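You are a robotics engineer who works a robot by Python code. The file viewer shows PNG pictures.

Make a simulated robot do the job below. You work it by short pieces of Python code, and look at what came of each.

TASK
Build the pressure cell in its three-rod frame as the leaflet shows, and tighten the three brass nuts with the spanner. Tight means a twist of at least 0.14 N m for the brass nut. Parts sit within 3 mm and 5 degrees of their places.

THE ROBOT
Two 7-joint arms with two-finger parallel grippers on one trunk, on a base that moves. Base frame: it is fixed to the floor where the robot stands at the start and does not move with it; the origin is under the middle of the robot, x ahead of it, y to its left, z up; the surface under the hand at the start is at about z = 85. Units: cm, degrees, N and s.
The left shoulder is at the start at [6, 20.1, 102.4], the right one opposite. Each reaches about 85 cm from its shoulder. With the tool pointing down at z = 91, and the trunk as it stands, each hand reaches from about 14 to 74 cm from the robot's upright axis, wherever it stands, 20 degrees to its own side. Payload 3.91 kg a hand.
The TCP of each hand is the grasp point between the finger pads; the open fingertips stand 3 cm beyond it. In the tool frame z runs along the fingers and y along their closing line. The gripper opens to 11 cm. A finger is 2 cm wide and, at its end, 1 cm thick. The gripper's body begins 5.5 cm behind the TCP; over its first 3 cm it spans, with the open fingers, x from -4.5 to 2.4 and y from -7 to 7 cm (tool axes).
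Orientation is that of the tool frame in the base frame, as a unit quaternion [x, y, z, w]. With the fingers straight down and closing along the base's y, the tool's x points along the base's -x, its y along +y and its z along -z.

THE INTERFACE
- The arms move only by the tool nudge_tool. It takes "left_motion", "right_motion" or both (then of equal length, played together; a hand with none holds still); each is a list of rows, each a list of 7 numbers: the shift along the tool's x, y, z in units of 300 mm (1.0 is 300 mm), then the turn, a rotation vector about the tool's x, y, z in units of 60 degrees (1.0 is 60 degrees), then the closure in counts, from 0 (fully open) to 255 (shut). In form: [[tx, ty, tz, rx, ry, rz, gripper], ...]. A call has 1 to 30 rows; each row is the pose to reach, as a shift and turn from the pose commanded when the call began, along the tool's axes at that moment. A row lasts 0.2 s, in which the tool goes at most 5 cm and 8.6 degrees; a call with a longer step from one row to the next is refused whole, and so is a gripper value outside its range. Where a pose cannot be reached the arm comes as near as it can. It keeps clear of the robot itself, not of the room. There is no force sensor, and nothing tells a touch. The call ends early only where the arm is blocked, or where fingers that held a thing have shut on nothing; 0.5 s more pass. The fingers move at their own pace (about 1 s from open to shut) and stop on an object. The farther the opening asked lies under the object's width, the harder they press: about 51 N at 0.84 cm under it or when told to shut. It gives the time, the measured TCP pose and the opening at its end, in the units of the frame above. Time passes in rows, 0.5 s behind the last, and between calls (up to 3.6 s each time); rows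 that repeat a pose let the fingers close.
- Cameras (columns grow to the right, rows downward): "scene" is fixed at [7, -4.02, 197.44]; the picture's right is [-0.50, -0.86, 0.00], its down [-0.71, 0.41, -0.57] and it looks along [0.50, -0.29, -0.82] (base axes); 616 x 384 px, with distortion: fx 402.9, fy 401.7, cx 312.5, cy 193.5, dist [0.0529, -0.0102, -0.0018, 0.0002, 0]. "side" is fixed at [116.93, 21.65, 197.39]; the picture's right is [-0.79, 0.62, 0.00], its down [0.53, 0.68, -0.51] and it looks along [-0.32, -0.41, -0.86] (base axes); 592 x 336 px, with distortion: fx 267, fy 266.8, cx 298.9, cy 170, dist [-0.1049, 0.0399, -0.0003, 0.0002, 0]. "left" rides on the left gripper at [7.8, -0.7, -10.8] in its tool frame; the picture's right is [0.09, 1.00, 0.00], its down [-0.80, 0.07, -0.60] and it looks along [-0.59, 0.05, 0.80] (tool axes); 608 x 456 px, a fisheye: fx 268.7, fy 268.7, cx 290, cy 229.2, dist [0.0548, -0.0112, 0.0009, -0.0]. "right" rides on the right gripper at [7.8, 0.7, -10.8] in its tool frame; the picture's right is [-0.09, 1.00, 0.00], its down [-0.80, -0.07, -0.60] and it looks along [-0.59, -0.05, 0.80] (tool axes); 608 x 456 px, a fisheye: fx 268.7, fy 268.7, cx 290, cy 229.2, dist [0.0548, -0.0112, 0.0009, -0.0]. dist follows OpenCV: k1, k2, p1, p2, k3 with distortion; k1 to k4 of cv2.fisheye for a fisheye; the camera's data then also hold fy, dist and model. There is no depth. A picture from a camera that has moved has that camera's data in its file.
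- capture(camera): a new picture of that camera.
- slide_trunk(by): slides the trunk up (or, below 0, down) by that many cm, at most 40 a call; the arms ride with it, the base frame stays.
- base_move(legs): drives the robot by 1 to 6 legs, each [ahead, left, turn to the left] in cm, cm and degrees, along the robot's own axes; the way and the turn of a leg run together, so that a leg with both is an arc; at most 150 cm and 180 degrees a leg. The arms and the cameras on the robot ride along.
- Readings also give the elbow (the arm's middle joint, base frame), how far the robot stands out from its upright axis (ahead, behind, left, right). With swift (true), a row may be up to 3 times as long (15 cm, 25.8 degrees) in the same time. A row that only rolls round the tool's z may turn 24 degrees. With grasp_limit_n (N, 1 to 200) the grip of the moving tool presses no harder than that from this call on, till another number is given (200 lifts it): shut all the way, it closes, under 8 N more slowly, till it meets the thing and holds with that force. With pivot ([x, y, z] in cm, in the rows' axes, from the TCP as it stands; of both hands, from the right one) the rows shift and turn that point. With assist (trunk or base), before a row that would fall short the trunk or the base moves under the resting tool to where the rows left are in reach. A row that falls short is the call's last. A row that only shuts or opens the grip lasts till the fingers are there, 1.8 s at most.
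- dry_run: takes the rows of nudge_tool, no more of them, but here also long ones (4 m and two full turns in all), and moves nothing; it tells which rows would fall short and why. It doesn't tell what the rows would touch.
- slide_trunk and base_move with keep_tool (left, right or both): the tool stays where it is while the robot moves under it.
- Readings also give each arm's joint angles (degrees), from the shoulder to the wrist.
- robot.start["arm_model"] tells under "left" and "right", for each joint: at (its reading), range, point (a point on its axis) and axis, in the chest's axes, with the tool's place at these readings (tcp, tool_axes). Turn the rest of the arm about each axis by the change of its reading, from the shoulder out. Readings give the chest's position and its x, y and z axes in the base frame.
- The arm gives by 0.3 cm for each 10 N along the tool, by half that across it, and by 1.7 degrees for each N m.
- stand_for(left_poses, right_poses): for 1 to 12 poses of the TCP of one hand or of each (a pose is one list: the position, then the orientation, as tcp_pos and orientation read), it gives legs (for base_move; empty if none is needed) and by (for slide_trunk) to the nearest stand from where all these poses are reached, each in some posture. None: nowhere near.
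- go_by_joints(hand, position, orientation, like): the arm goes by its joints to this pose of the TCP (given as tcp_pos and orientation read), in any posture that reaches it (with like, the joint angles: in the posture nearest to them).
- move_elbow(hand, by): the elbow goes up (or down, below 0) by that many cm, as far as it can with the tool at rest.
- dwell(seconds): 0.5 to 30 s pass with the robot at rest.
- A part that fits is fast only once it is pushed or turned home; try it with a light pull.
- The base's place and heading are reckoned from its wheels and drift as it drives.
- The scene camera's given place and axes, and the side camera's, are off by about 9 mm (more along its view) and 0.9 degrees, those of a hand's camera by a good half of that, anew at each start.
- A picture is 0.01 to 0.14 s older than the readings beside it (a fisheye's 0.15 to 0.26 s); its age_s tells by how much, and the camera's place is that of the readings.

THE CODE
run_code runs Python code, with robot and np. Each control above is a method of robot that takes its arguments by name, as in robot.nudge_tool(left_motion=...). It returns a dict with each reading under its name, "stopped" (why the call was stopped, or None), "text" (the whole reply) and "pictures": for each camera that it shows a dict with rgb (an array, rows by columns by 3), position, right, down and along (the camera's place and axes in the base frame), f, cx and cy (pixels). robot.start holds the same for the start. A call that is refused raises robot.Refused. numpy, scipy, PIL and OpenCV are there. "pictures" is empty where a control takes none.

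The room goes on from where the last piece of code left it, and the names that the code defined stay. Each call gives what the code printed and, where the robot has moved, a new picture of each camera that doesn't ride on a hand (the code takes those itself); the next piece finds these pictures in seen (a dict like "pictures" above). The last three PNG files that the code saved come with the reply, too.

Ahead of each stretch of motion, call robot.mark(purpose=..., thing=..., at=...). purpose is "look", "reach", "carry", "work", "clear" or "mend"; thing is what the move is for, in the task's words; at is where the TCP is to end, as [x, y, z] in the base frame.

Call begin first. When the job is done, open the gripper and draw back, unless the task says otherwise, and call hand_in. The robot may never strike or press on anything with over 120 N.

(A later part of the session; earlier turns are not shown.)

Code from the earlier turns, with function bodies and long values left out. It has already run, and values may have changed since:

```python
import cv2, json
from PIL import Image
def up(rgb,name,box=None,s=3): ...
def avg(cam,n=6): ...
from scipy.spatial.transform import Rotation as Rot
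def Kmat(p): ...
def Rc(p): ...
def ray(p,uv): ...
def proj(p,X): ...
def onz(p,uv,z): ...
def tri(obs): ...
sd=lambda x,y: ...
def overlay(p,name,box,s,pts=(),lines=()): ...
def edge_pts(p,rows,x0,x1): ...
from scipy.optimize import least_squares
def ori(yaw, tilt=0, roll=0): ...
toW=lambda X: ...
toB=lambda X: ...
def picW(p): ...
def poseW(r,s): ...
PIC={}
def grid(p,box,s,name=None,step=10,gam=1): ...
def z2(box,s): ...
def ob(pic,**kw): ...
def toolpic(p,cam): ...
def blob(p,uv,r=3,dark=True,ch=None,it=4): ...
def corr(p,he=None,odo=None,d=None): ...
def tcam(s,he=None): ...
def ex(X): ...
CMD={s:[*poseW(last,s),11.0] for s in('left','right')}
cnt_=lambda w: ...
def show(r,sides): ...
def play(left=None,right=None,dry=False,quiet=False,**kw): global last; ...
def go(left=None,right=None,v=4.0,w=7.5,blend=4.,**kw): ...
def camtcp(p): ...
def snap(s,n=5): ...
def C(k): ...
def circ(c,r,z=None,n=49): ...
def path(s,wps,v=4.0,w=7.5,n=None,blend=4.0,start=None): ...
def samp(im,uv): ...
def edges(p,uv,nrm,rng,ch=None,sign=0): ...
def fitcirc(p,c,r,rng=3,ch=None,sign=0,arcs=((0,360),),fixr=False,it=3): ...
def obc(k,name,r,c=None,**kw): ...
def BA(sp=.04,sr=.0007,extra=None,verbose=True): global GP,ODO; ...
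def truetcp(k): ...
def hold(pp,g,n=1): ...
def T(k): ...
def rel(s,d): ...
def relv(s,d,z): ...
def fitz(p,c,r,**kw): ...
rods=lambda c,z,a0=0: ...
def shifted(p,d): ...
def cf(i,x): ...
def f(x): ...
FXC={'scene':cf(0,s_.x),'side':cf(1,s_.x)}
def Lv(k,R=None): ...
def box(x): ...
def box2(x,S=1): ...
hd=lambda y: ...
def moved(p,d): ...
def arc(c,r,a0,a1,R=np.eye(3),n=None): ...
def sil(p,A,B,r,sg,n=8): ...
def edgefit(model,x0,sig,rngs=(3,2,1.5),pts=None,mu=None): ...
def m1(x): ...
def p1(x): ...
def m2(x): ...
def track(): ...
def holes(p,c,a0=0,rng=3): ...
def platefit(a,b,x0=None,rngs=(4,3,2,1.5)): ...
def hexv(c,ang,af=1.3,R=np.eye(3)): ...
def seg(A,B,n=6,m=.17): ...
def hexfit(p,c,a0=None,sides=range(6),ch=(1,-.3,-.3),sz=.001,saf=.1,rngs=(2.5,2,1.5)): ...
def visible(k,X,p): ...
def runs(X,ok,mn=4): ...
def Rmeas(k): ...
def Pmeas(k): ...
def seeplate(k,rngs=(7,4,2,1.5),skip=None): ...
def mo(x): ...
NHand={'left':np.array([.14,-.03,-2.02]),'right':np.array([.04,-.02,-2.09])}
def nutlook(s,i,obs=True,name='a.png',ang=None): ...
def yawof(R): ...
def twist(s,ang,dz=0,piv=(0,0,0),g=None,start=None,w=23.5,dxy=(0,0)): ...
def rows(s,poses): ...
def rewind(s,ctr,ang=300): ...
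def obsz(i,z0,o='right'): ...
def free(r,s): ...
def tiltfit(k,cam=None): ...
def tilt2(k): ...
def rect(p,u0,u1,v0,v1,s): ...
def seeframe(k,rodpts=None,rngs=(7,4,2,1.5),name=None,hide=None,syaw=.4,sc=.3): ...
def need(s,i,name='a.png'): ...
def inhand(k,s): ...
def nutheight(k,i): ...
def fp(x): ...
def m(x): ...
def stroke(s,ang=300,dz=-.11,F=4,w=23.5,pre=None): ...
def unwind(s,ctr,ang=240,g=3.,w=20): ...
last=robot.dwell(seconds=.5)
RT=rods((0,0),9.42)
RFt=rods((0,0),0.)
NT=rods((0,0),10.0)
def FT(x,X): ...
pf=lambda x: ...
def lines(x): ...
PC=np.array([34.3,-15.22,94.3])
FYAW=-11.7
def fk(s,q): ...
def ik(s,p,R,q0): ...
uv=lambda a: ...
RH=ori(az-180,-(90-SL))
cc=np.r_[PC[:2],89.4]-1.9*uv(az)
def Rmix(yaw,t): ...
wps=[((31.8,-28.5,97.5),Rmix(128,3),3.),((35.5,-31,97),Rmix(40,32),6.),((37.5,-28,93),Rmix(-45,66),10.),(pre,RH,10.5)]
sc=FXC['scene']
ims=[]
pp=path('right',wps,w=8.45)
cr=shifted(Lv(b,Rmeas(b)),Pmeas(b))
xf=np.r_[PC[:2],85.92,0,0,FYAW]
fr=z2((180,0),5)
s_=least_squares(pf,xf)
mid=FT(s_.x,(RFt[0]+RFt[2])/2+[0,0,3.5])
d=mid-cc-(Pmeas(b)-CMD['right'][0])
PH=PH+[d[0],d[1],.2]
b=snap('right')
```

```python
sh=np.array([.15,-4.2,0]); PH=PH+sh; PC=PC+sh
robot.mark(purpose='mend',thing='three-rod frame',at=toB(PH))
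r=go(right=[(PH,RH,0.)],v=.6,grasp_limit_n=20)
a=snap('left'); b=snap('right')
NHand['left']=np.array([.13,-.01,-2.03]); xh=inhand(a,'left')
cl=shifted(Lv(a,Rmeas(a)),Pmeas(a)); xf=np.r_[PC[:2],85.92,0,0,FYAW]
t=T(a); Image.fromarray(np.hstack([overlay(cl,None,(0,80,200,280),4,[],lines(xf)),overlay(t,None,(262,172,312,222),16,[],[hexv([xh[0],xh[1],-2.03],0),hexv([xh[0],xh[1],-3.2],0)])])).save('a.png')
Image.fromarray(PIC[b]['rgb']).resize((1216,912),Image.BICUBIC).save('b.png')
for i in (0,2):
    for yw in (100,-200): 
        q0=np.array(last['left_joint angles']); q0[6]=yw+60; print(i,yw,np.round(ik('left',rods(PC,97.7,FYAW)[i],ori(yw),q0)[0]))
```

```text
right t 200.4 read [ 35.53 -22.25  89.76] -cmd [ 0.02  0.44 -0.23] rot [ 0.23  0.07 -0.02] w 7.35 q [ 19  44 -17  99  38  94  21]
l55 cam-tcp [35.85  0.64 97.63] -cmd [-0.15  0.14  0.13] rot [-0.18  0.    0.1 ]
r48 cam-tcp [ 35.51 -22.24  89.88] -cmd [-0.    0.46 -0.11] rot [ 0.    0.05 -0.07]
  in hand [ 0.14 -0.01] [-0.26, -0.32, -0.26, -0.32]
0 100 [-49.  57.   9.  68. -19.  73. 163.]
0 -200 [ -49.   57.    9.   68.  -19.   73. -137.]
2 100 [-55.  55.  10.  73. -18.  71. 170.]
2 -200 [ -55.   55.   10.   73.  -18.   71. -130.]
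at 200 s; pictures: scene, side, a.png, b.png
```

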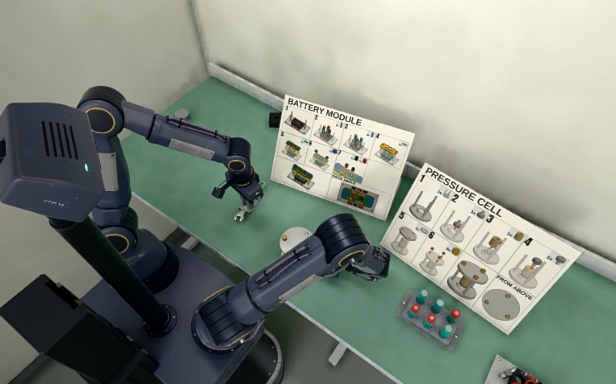

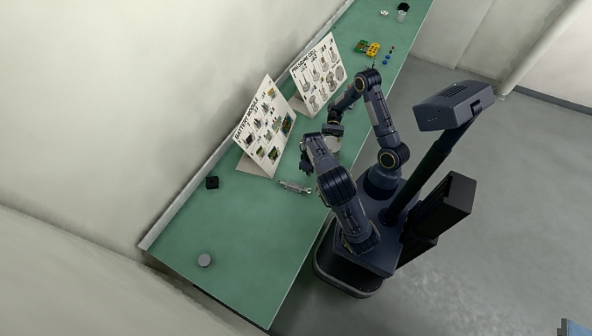

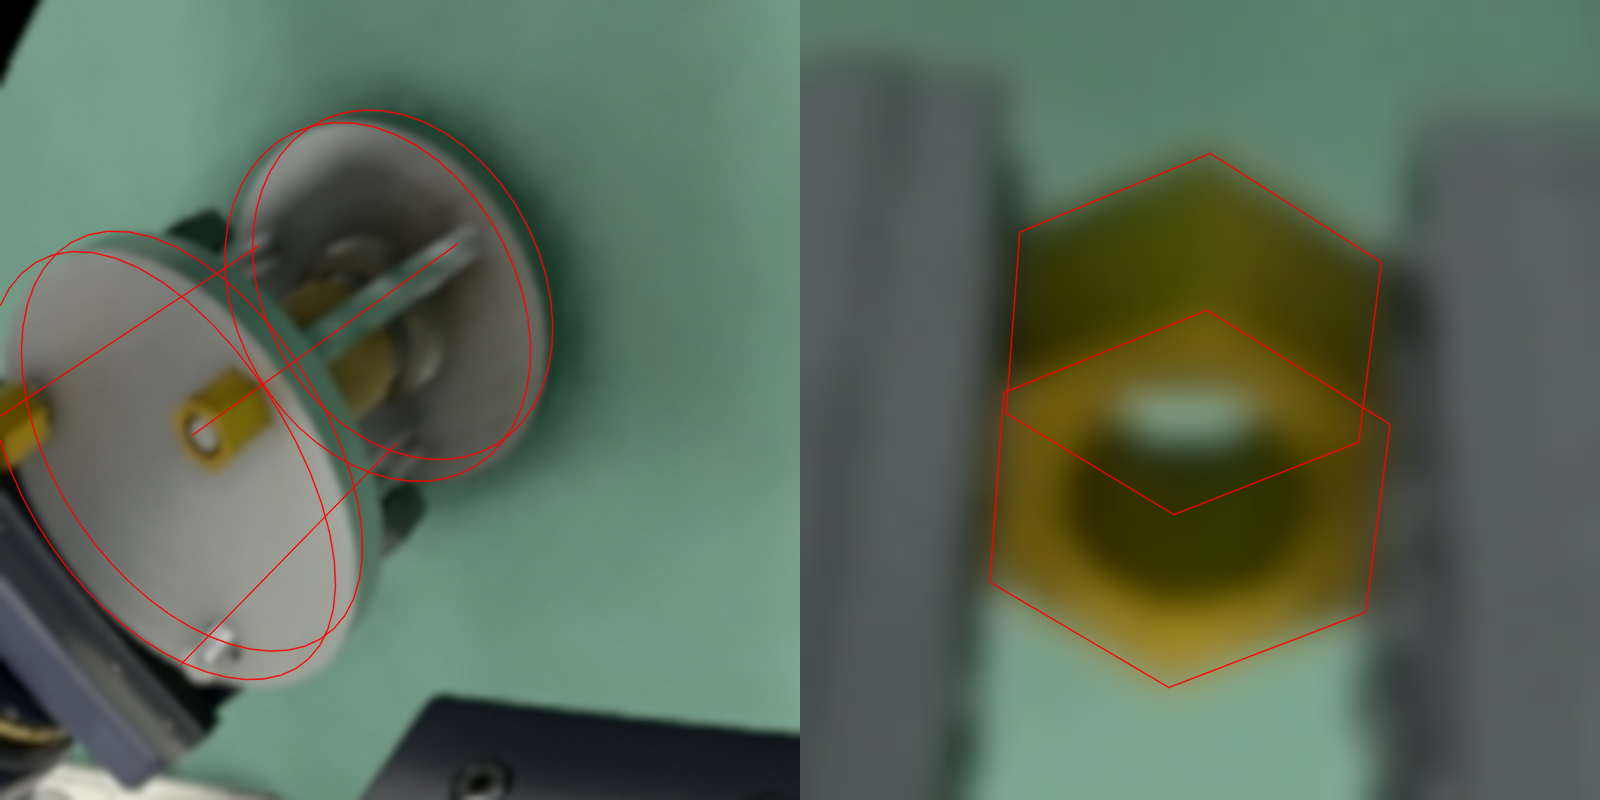

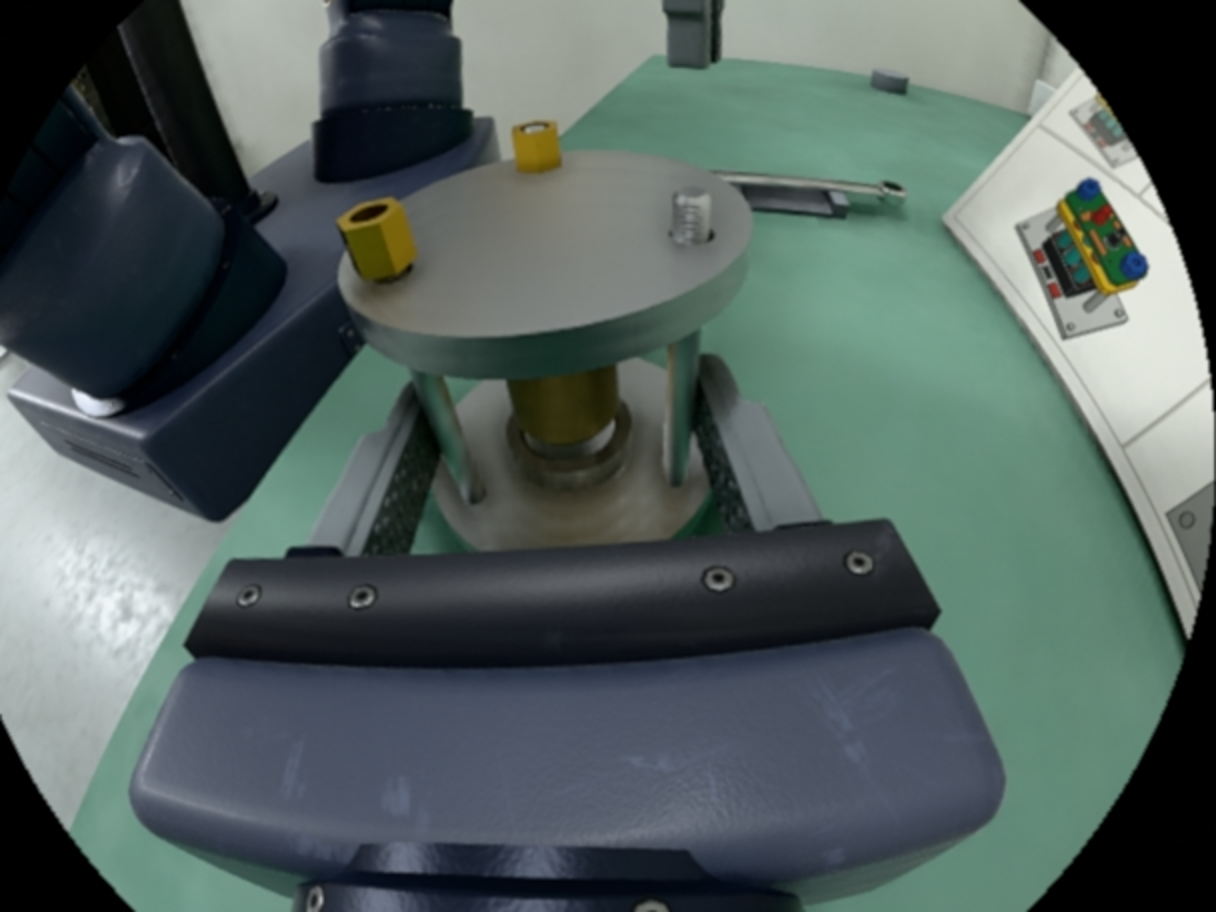

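```python
PC=np.array([34.5,-19.05,94.3]); FYAW=-11; REF=b
pt=np.array([38.33,-19.93,98.9])
robot.mark(purpose='carry',thing='brass nut',at=toB(pt-[0,0,1]))
r=go(left=[((38.3,-15,100.3),ori(72),None),(pt,ori(90),None)],v=2.5,w=8.2,blend=3)
a=snap('left'); b=snap('right')
p,x1=seeframe(a,name='a.png')
grid(PIC[b],(150,0,420,200),5,'b.png')
```

```text
left t 203.9 read [ 38.37 -20.03  99.14] -cmd [ 0.04 -0.1   0.24] rot [0.02 0.11 0.13] w 1.29 q [-60  56 -14  67  -1  74 142]
l56 cam-tcp [ 38.27 -20.01  99.08] -cmd [-0.06 -0.08  0.18] rot [-0.05  0.18  0.06]
r49 cam-tcp [ 35.5  -22.27  89.88] -cmd [-0.01  0.42 -0.11] rot [ 0.06  0.07 -0.15]
  frame [ 34.41 -19.15  94.31] +- [0.03 0.03 0.05] off [0.04 0.03 0.02] tilt [-0.82 -0.9 ] yaw -11.00
at 204 s; pictures: scene, side, a.png, b.png
```

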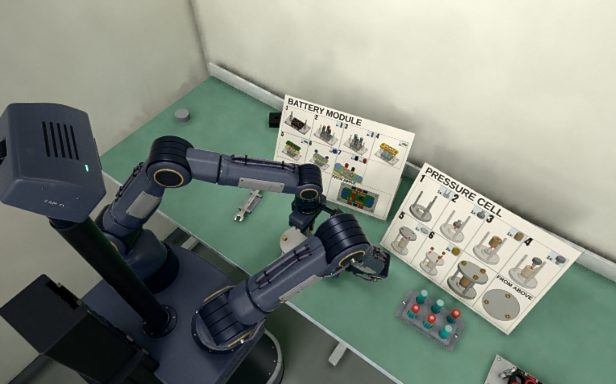

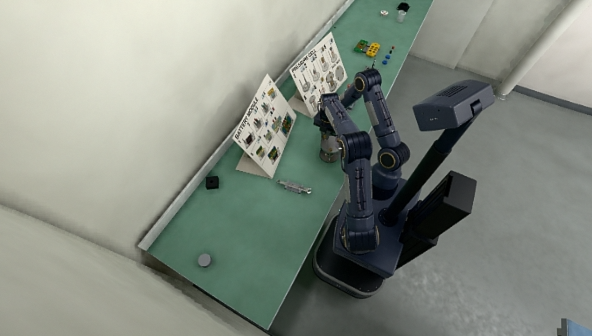

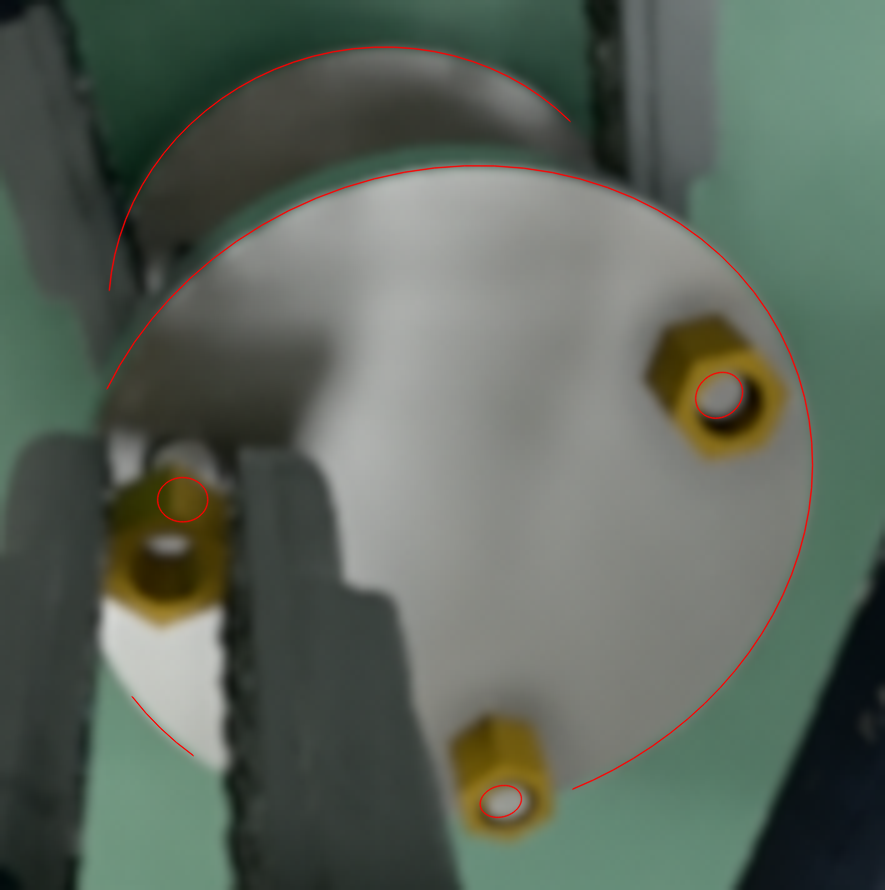

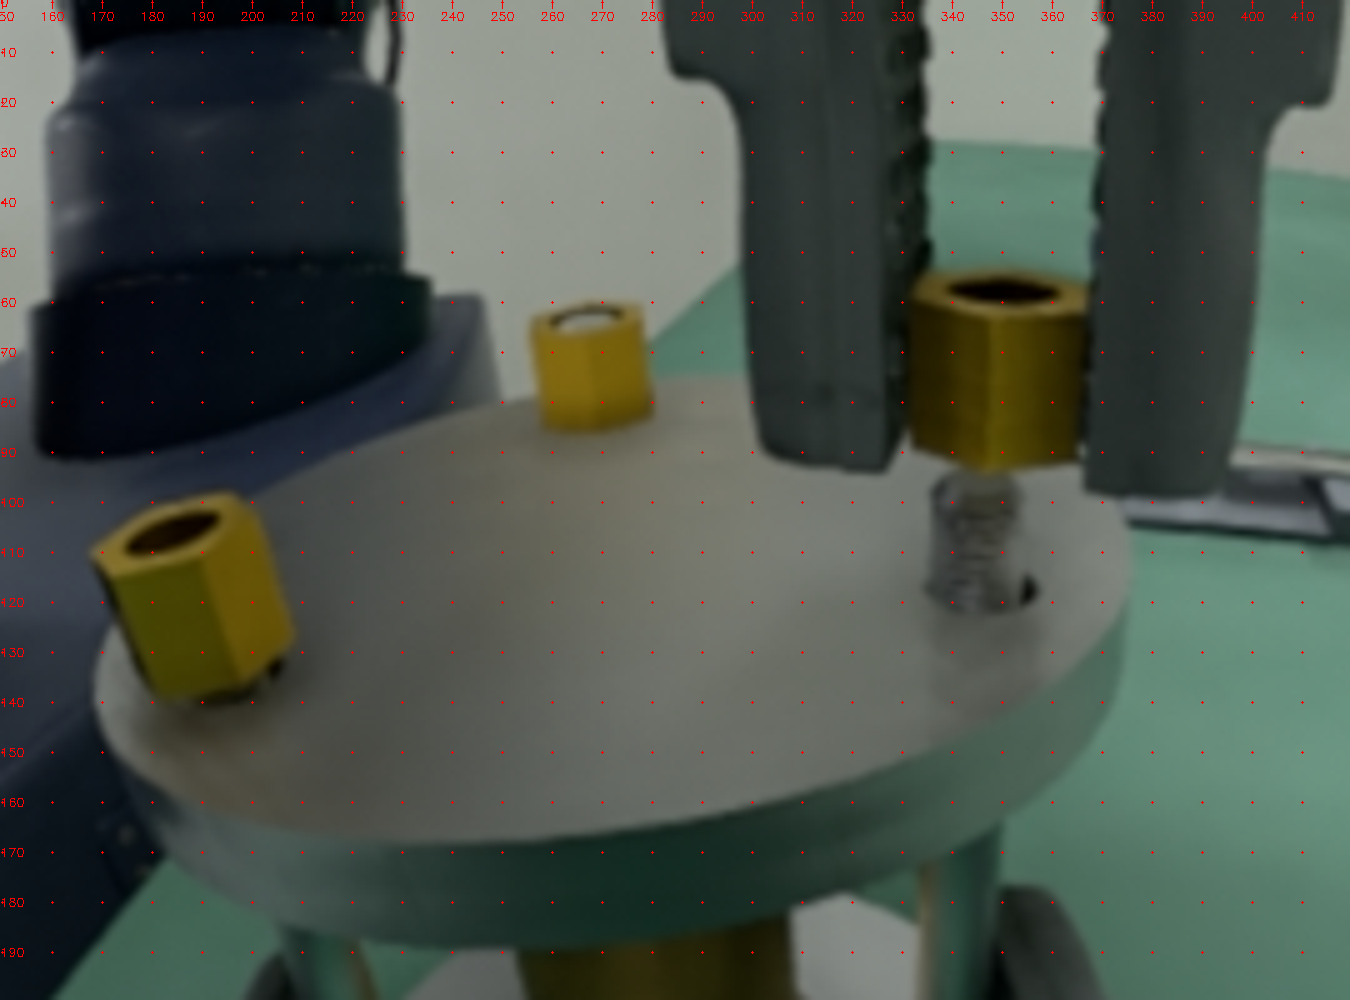

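```python
PC=np.array([34.43,-19.14,94.3]); NHand['left']=np.array([.14,-.01,-2.03])
c0=CMD['left'][0].copy()
r=go(left=[(c0+[-.12,0,-.38],None,None)],v=.3)
a,d,rod=need('left',0,None); b=snap('right',3)
Image.fromarray(np.hstack([grid(PIC[b],(290,30,410,140),7),grid(PIC[a],(230,130,350,240),7)])).save('a.png')
```

```text
left t 205.3 read [ 38.08 -19.86  98.77] -cmd [-0.13  0.07  0.25] rot [0.05 0.22 0.02] w 1.29 q [-61  56 -14  68  -1  73 142]
l57 cam-tcp [ 38.03 -19.8   98.72] -cmd [-0.18  0.13  0.2 ] rot [-0.19  0.18  0.05]
  frame [ 34.46 -18.97  94.3 ] +- [0.03 0.02 0.05] off [-0.    0.05  0.03] tilt [-0.97 -1.03] yaw -11.00
  rod-nut [ 0.13 -0.  ] nut top over nominal plate 2.42 rod-tcp [ 0.13  0.14 -3.41]
r50 cam-tcp [ 35.5  -22.27  89.88] -cmd [-0.01  0.42 -0.11] rot [ 0.06  0.07 -0.14]
at 205 s; pictures: scene, side, a.png
```

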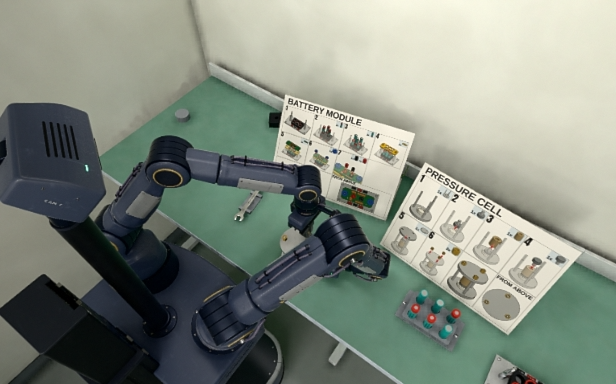

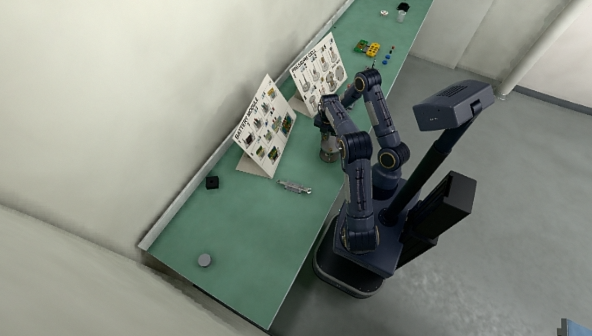

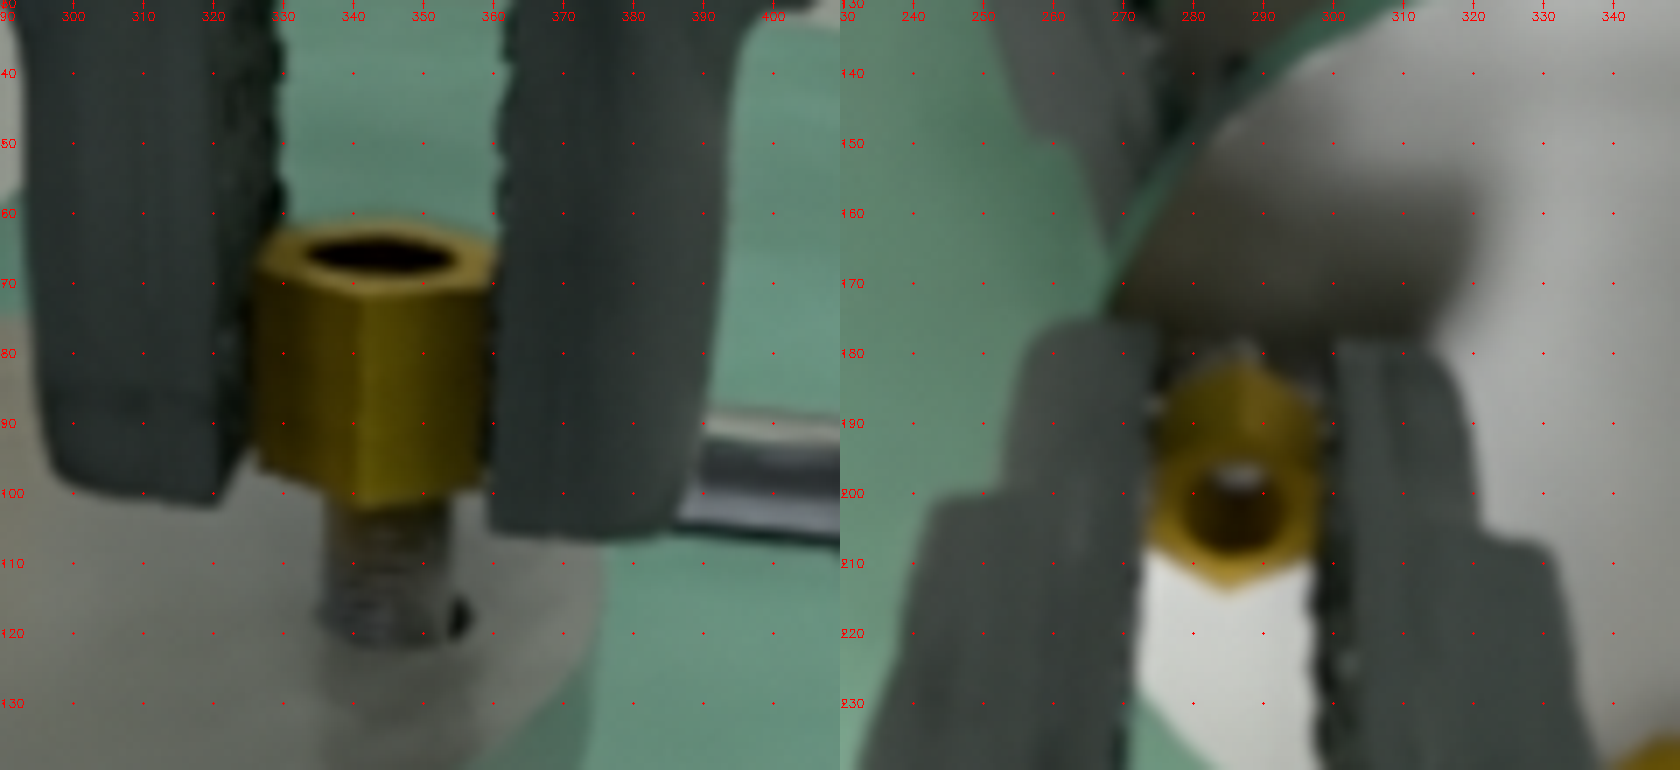

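```python
c0=CMD['left'][0].copy()
r=go(left=[(c0+[.06,0,-.08],None,None),(c0+[.06,0,-.38],None,None)],v=.15,blend=.05)
def duo(a,b,name='a.png',bx=(290,30,410,140)): Image.fromarray(np.hstack([grid(PIC[b],bx,7,gam=.75),grid(PIC[a],(230,130,350,240),7,gam=.75)])).save(name)
a,d,rod=need('left',0,None); b=snap('right',3); inhand(a,'left'); duo(a,b)
```

```text
left t 206.6 read [ 38.19 -19.86  98.21] -cmd [-0.08  0.07  0.07] rot [0.05 0.22 0.02] w 1.29 q [-60  56 -14  68  -1  72 141]
l58 cam-tcp [ 38.18 -19.72  98.14] -cmd [-0.09  0.21 -0.  ] rot [-0.06  0.34  0.03]
  frame [ 34.5  -18.9   94.12] +- [0.03 0.03 0.05] off [-0.    0.03  0.02] tilt [-1.12 -1.01] yaw -11.00
  rod-nut [0.05 0.03] nut top over nominal plate 2.02 rod-tcp [ 0.05  0.17 -3.01]
r51 cam-tcp [ 35.54 -22.35  89.85] -cmd [ 0.03  0.34 -0.14] rot [ 0.14  0.16 -0.1 ]
  in hand [0.12 0.  ] [-0.01, -0.04, 0.02, -0.22]
at 207 s; pictures: scene, side, a.png
```

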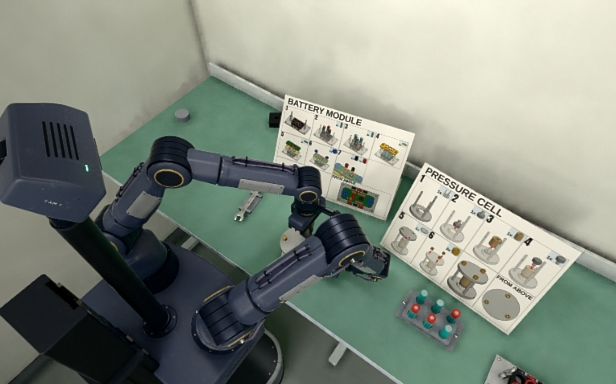

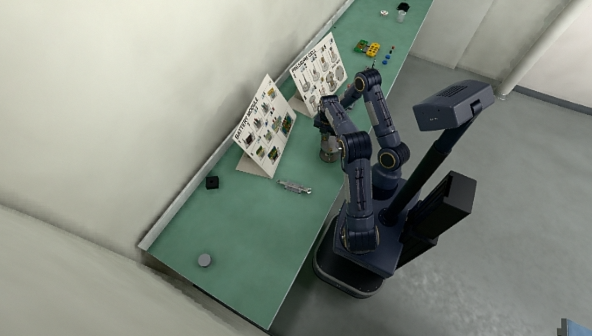

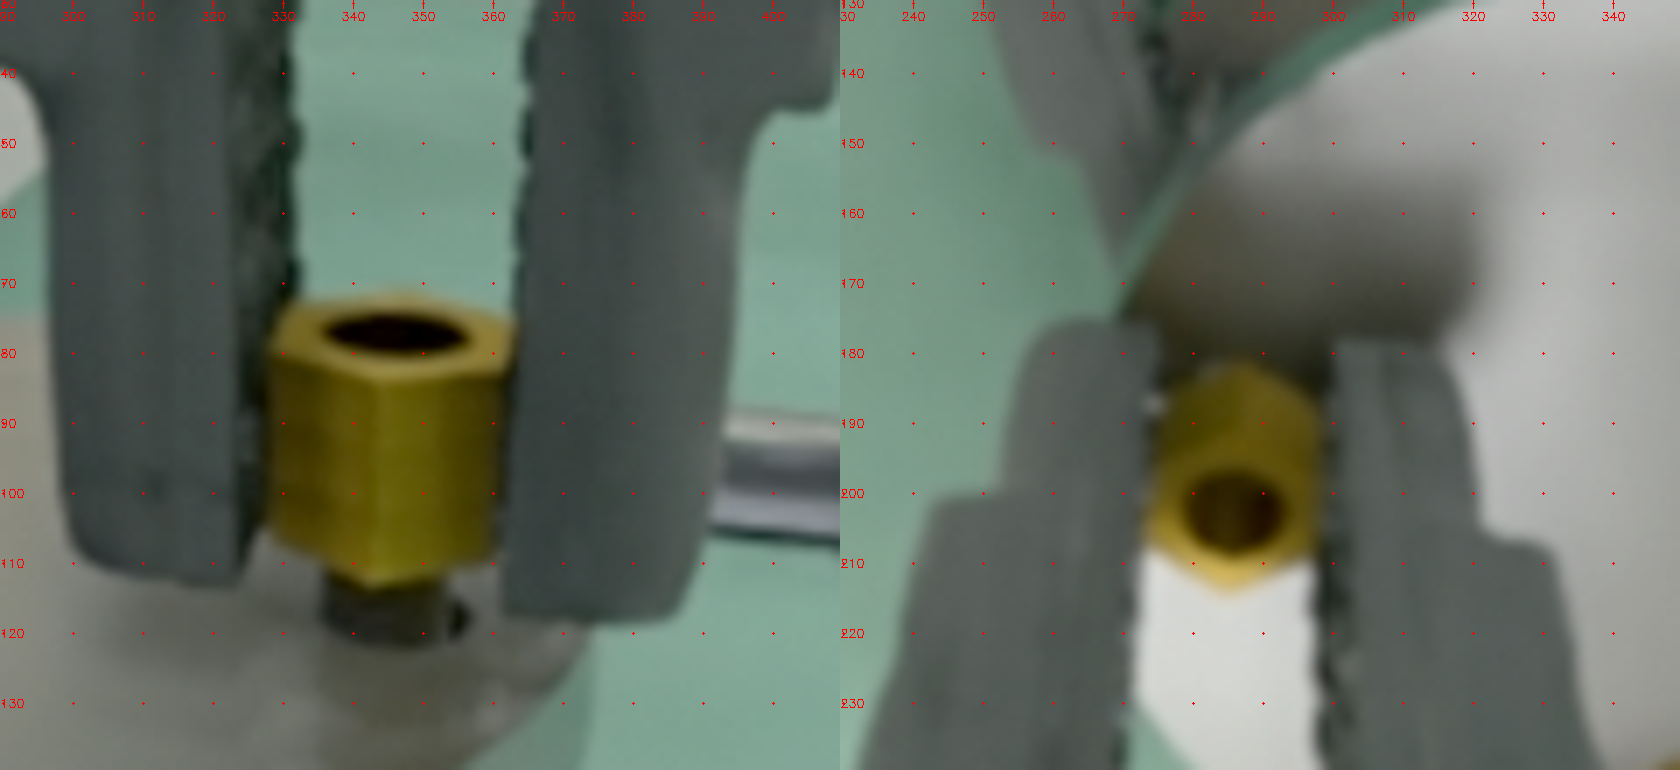

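```python
c0=CMD['left'][0].copy()
pp=path('left',[(c0+[0,0,-.42],None,None)],v=.25)
robot.mark(purpose='work',thing='brass nut',at=toB(pp[-1][0]))
r=play(left=pp); b=snap('right',3); b0=b
r=play(left=twist('left',-300,-.1,piv=(.12,0,0),w=18))
a=snap('left',3); b=snap('right',3)
Image.fromarray(np.hstack([grid(PIC[b0],(290,30,410,140),5,gam=.75),grid(PIC[b],(290,30,410,140),5,gam=.75),grid(PIC[a],(230,130,350,240),5,gam=.75)])).save('a.png')
p,x1=seeframe(a,name='b.png'); print(rods(x1[:3],x1[2],FYAW)[0]); print(inhand(a,'left'),CMD['left'][0])
```

```text
left t 207.9 read [ 38.13 -19.84  98.02] -cmd [-0.14  0.09  0.3 ] rot [0.16 0.2  0.02] w 1.29 q [-60  56 -14  68  -1  72 142]
r52 cam-tcp [ 35.54 -22.38  89.84] -cmd [ 0.03  0.31 -0.14] rot [ 0.12  0.15 -0.13]
  left t 212.0 read [ 38.32 -19.83  97.93] -cmd [-0.05  0.04  0.31] rot [ 0.04  0.25 -0.2 ] w 1.29 q [ -30   65   47   69  -51   85 -131]
l59 cam-tcp [ 38.3  -19.89  97.75] -cmd [-0.08 -0.02  0.13] rot [ 0.13  0.   -0.12]
r53 cam-tcp [ 35.54 -22.41  89.85] -cmd [ 0.03  0.29 -0.14] rot [ 0.12  0.15 -0.13]
  frame [ 34.45 -18.82  94.17] +- [0.03 0.02 0.09] off [-0.02  0.04  0.02] tilt [-0.9  -1.04] yaw -11.00
[-0.13  0.32 -3.67]
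  in hand [ 0.22 -0.01] [0.33, 0.26, 0.42, 0.18]
[ 0.22 -0.01] [ 38.37 -19.87  97.62]
at 212 s; pictures: scene, side, a.png, b.png
```

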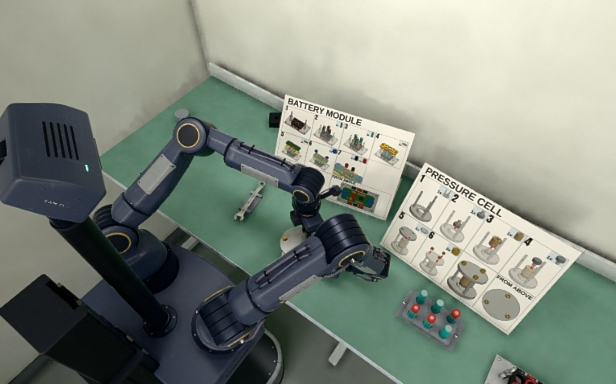

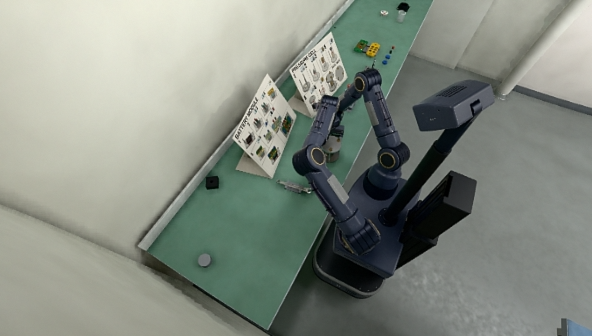

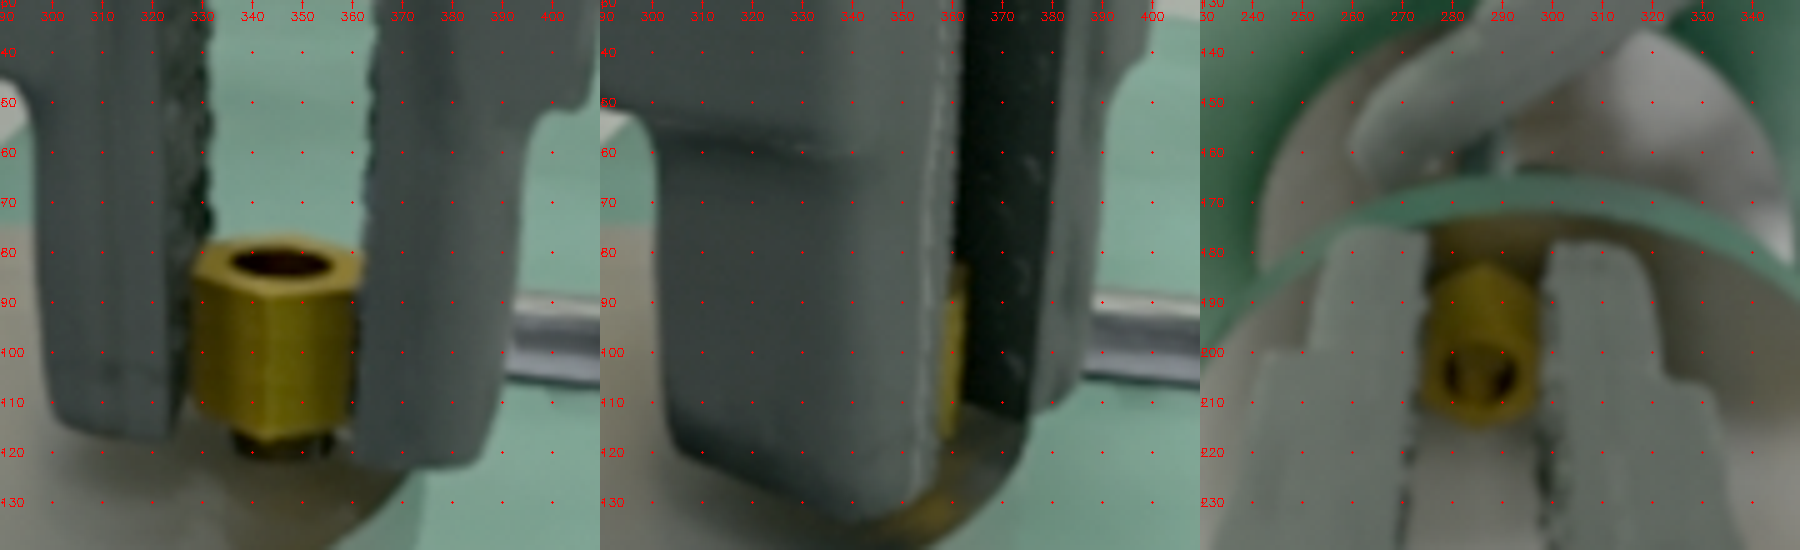

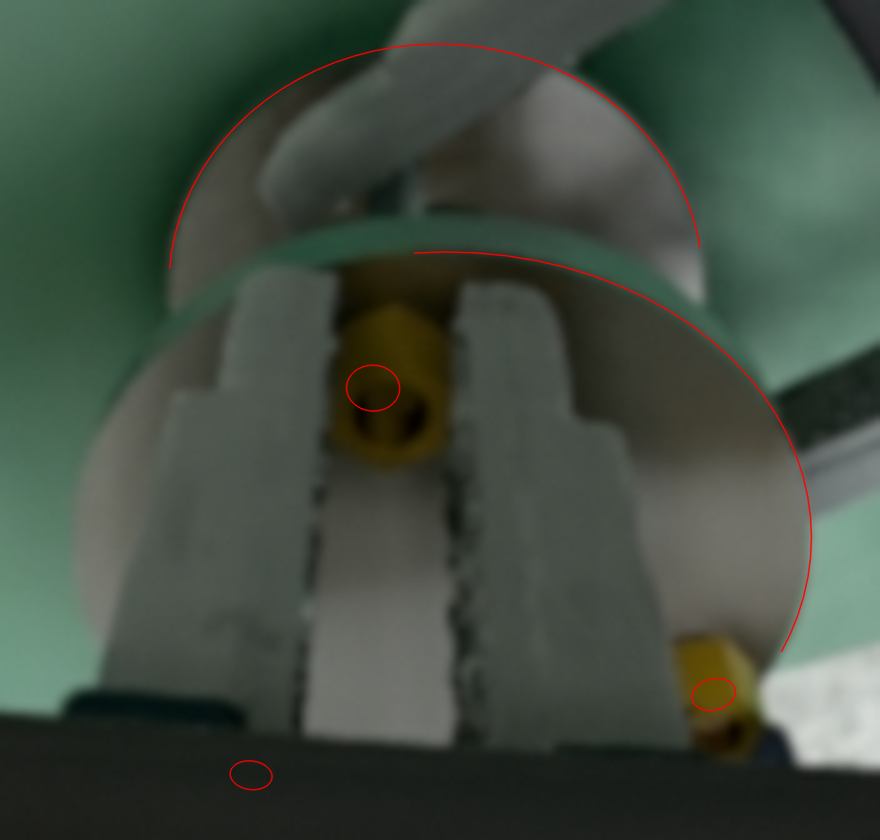

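```python
def toframe(p,x):
    Rm=Rot.from_rotvec([x[3],x[4],0],degrees=True).as_matrix()@Rot.from_euler('z',x[5],degrees=True).as_matrix(); q=dict(p)
    q['position']=Rm.T@(p['position']-x[:3])
    for k in('right','down','along'): q[k]=Rm.T@p[k]
    return q
cr=shifted(Lv(REF,Rmeas(REF)),Pmeas(REF))
obs=[(cr,RT[1],(267.5,64.5)),(cr,RT[0],(345,97.5)),(cr,NT[2],(184,106)),(cr,RFt[0],(338,239)),(cr,RFt[2],(235.5,246))]
s_=least_squares(pf,np.r_[PC[:2],85.92,0,0,FYAW]); xf=s_.x; print(xf,np.round(s_.fun,1))
overlay(cr,'a.png',(150,40,400,290),5,[],lines(xf))
```

```text
[ 34.34 -18.77  86.05   0.45  -0.04 -11.04] [ 0.2  0.3  0.1  0.7 -0.8 -1.1 -1.  -0.7  1.7  0.8]
at 212 s; pictures: a.png
```

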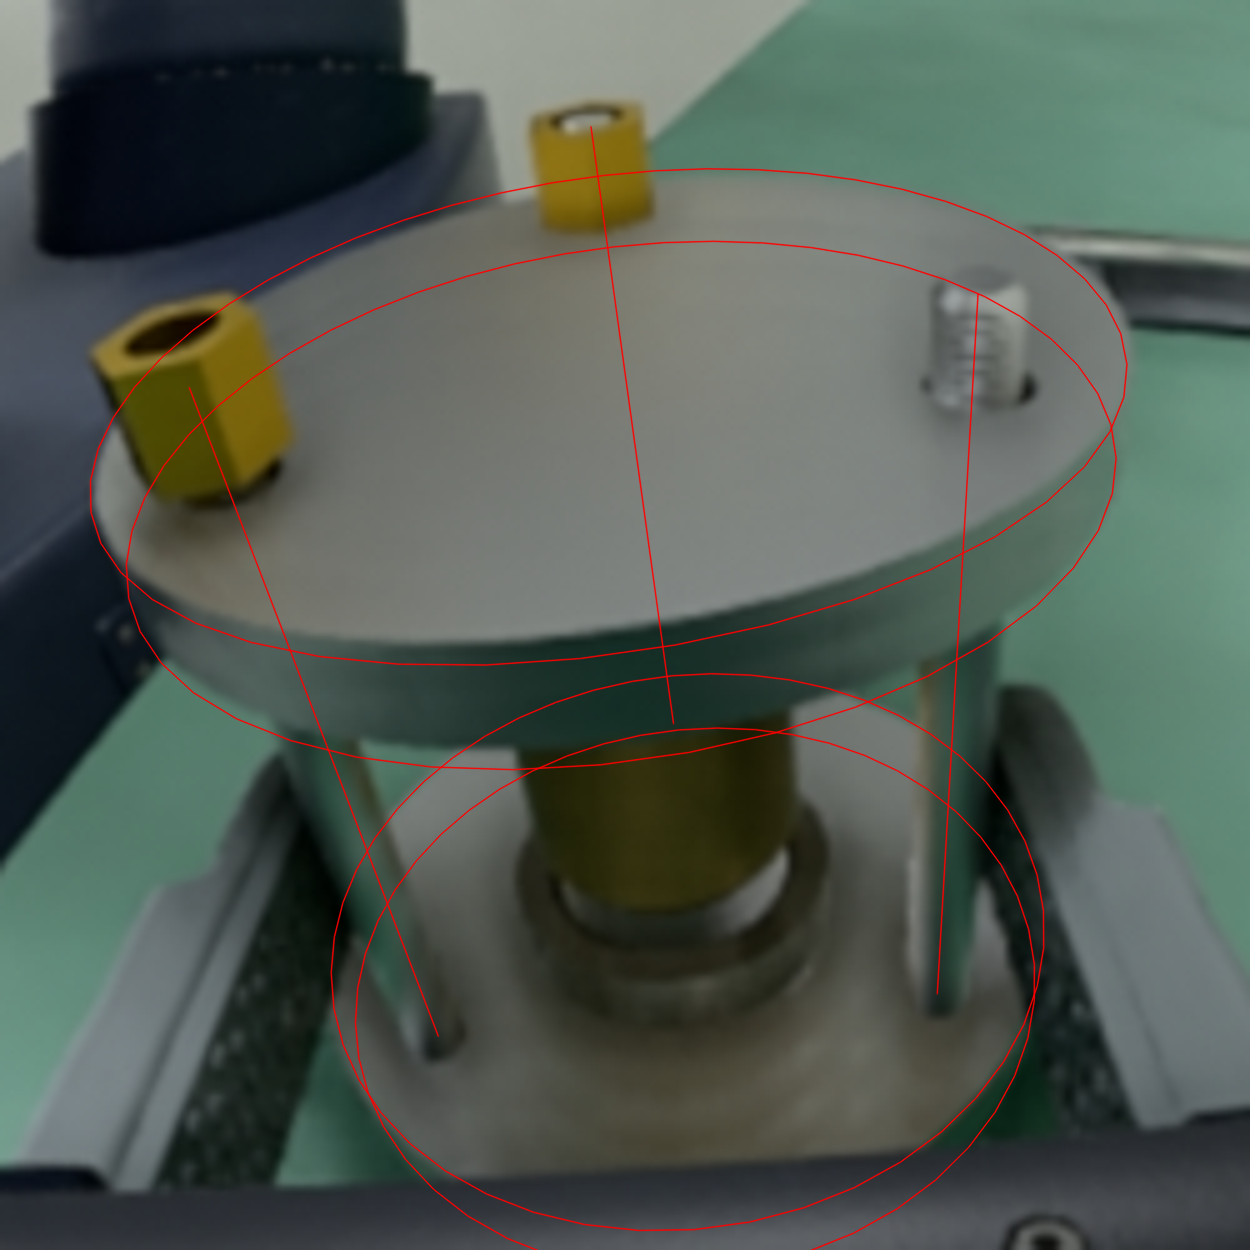

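```python
CF=toframe(cr,xf)
def FR(k): q=dict(CF); q['rgb']=PIC[k]['rgb']; return q
def nutedges(p,c,ang):
    V=hexv(c,ang); B=V-[0,0,1.2]; v=p['position']-c
    vis=[uv(ang+30+60*i)[:2]@(p['position']-(V[i]+V[i+1])/2)[:2]>0 for i in range(6)]
    E=[seg(V[i],V[i+1],5) for i in range(6)]+[seg(B[i],B[i+1],5) for i in range(6) if vis[i]]+[seg(V[i],B[i],9,.1) for i in range(6) if vis[i] or vis[i-1]]
    return E+[arc(c,.42,0,360,n=16)]
def nutfit(k,i,zr=(9.45,10.35),name=None):
    p=FR(k); im=cv2.GaussianBlur(np.sqrt(p['rgb'].astype(np.float32)),(0,0),.6); c=RFt[i]; side=np.cross([0,0,1],c-p['position']); side/=np.linalg.norm(side)
    def score(x):
        E=nutedges(p,c+[0,0,x[0]]+side*x[2],x[1]); U=[proj(p,X) for X in E]; N=np.concatenate([np.gradient(u,axis=0) for u in U])[:,::-1]*[1,-1]; N/=np.linalg.norm(N,axis=1)[:,None]+1e-9; U=np.concatenate(U)
        return -np.sqrt(np.linalg.norm(samp(im,(U+N*.7)[None])-samp(im,(U-N*.7)[None]),axis=2)).mean()
    G=sorted((score((z,an,0)),z,an) for z in np.arange(*zr,.07) for an in range(0,60,6))[:4]
    from scipy.optimize import minimize
    rs=min((minimize(score,[z,an,0],method='Nelder-Mead',options=dict(initial_simplex=np.array([z,an,0])+np.r_[[[0,0,0]],np.diag([.03,3,.03])],xatol=.01,fatol=1e-4)) for _,z,an in G),key=lambda r:r.fun); x=rs.x
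    u=proj(p,c+[0,0,9.2]).astype(int); bx=(u[0]-40,max(u[1]-40,0),u[0]+40,max(u[1]-40,0)+80)
    img=np.hstack([overlay(p,None,bx,7,[],nutedges(p,c+[0,0,x[0]]+side*x[2],x[1])),grid(p,bx,7,gam=.75)])
    if name: Image.fromarray(img).save(name)
    print('  nut','FLR'[i],'top %.2f'%(x[0]-8.4),'hex(frame) %.1f'%(x[1]%60),'side %.2f'%x[2],'score %.2f'%-rs.fun); return x[0]-8.4,x[1]%60
for i in(1,2): nutfit(REF,i)
nutfit(b0,0)
def windback(s,ctr,ang=300,g=3.2,lift=.5,w=23.5):
    p0,R_,_=CMD[s]; r=play(**{s:[(p0,R_,g)]},quiet=True); assert r[s+'_width']>g-.5,r[s+'_width']
    Z=lambda a:Rot.from_euler('z',a,degrees=True).as_matrix()@R_; ctr=np.array(ctr,float); up=ctr+[0,0,lift]
    n=int(np.ceil((ang-18)/w)); pp=[(up,Z(8),g)]+[(up,Z(8+(ang-18)*(j+1)/n),g) for j in range(n)]+[(ctr+[0,0,lift*.4],Z(ang-2),g),(ctr,Z(ang),g)]
    return play(**{s:pp})
CTR={0:np.array([38.24,-19.78,97.65])}
r=windback('left',CTR[0])
a=snap('left',3); b=snap('right',3); duo(a,b); nutfit(b,0,name='b.png'); print((yawof(CMD['left'][1])-FYAW)%60)
```

```text
nut L top 1.14 hex(frame) 1.3 side 0.04 score 1.48
  nut R top 1.54 hex(frame) 32.4 side -0.01 score 1.75
  nut F top 1.72 hex(frame) 41.6 side -0.01 score 1.64
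  left t 216.2 read [ 38.15 -19.83  97.76] -cmd [-0.09 -0.05  0.11] rot [-0.11  0.02  0.02] w 3.17 q [-60  56 -13  69  -2  71 142]
l60 cam-tcp [ 38.21 -19.82  97.86] -cmd [-0.03 -0.04  0.21] rot [-0.07  0.13 -0.01]
r54 cam-tcp [ 35.4  -22.48  89.78] -cmd [-0.11  0.21 -0.21] rot [ 0.09  0.17 -0.07]
  nut F top 1.61 hex(frame) 42.9 side 0.01 score 1.59
40.999999999999986
at 216 s; pictures: scene, side, a.png, b.png
```

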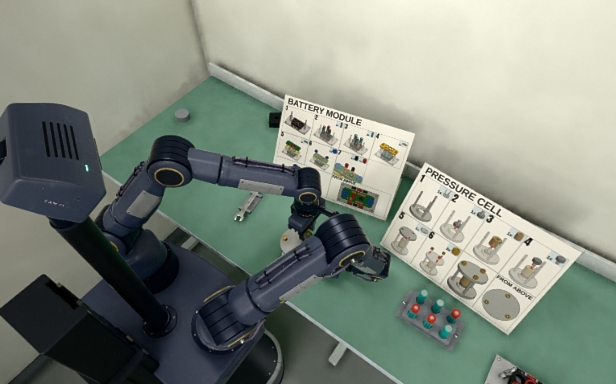

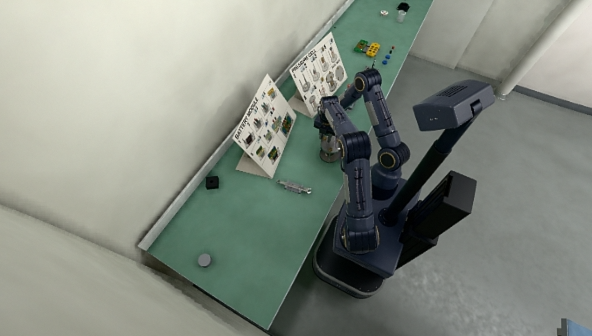

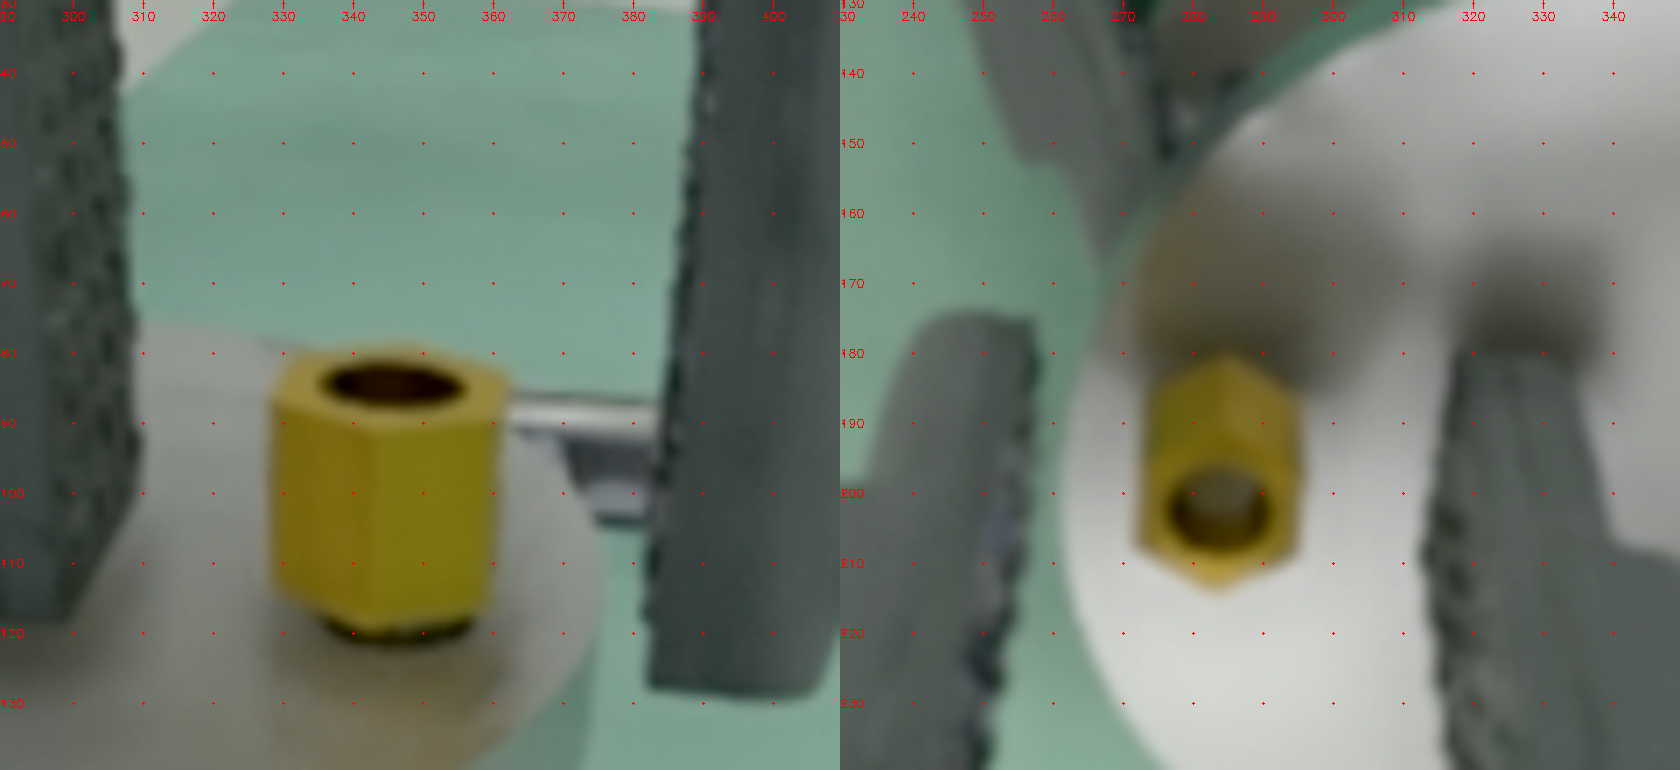

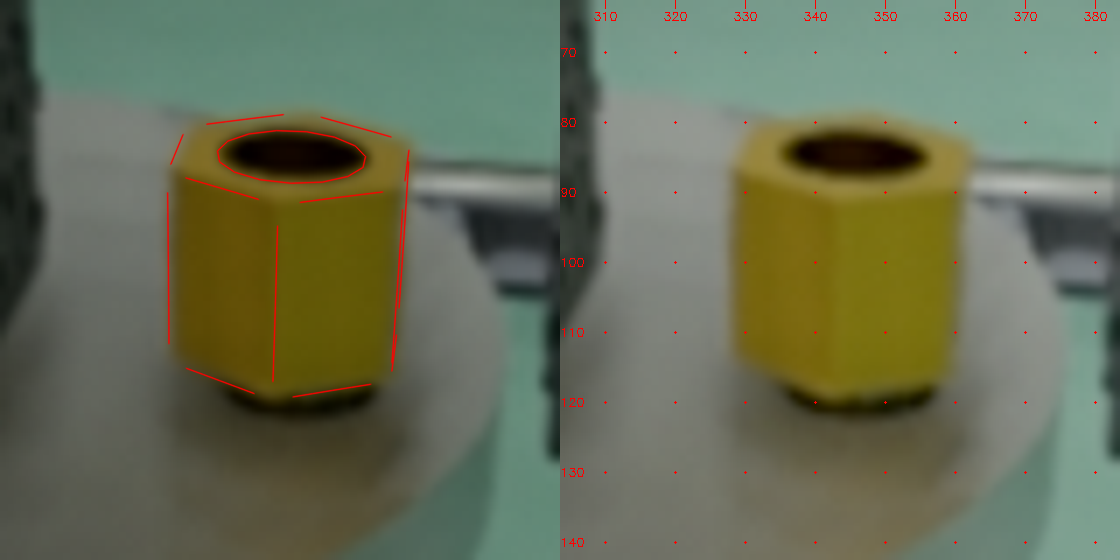

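```python
r=stroke('left',300,-.1,F=4); assert free(r,'left')
r=windback('left',CTR[0]+[.03,0,-.08],g=3.)
b=snap('right',3); h,an=nutfit(b,0,name='b.png'); assert abs(an-42)<8 and h<1.57
r=stroke('left',300,-.1,F=4); assert free(r,'left')
r=windback('left',CTR[0]+[.03,0,-.12],g=3.)
a=snap('left',3); b=snap('right',3); h,an=nutfit(b,0,name='b.png'); duo(a,b)
```

```text
left t 221.8 read [ 38.11 -19.89  97.63] -cmd [-0.13 -0.11  0.08] rot [-0.14  0.07 -0.2 ] w 1.26 q [ -29   65   48   69  -52   85 -130]
  left t 226.0 read [ 38.15 -19.89  97.64] -cmd [-0.12 -0.11  0.07] rot [0.3  0.29 0.13] w 2.97 q [-60  56 -12  69  -2  71 142]
r55 cam-tcp [ 35.4  -22.52  89.77] -cmd [-0.11  0.17 -0.21] rot [ 0.11  0.18 -0.05]
  nut F top 1.52 hex(frame) 42.2 side 0.01 score 1.56
  left t 231.0 read [ 38.17 -19.92  97.6 ] -cmd [-0.1  -0.14  0.13] rot [-0.15 -0.29 -0.12] w 1.27 q [ -29   65   48   70  -52   85 -130]
  left t 235.4 read [ 38.1  -19.9   97.66] -cmd [-0.17 -0.12  0.13] rot [-0.06  0.25  0.02] w 2.96 q [-59  56 -12  69  -3  71 142]
l61 cam-tcp [ 38.15 -19.75  97.63] -cmd [-0.12  0.03  0.1 ] rot [ 0.07  0.21 -0.06]
r56 cam-tcp [ 35.54 -22.52  89.73] -cmd [ 0.03  0.17 -0.25] rot [ 0.03  0.2  -0.06]
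  nut F top 1.42 hex(frame) 43.0 side 0.01 score 1.53
at 235 s; pictures: scene, side, b.png, a.png
```

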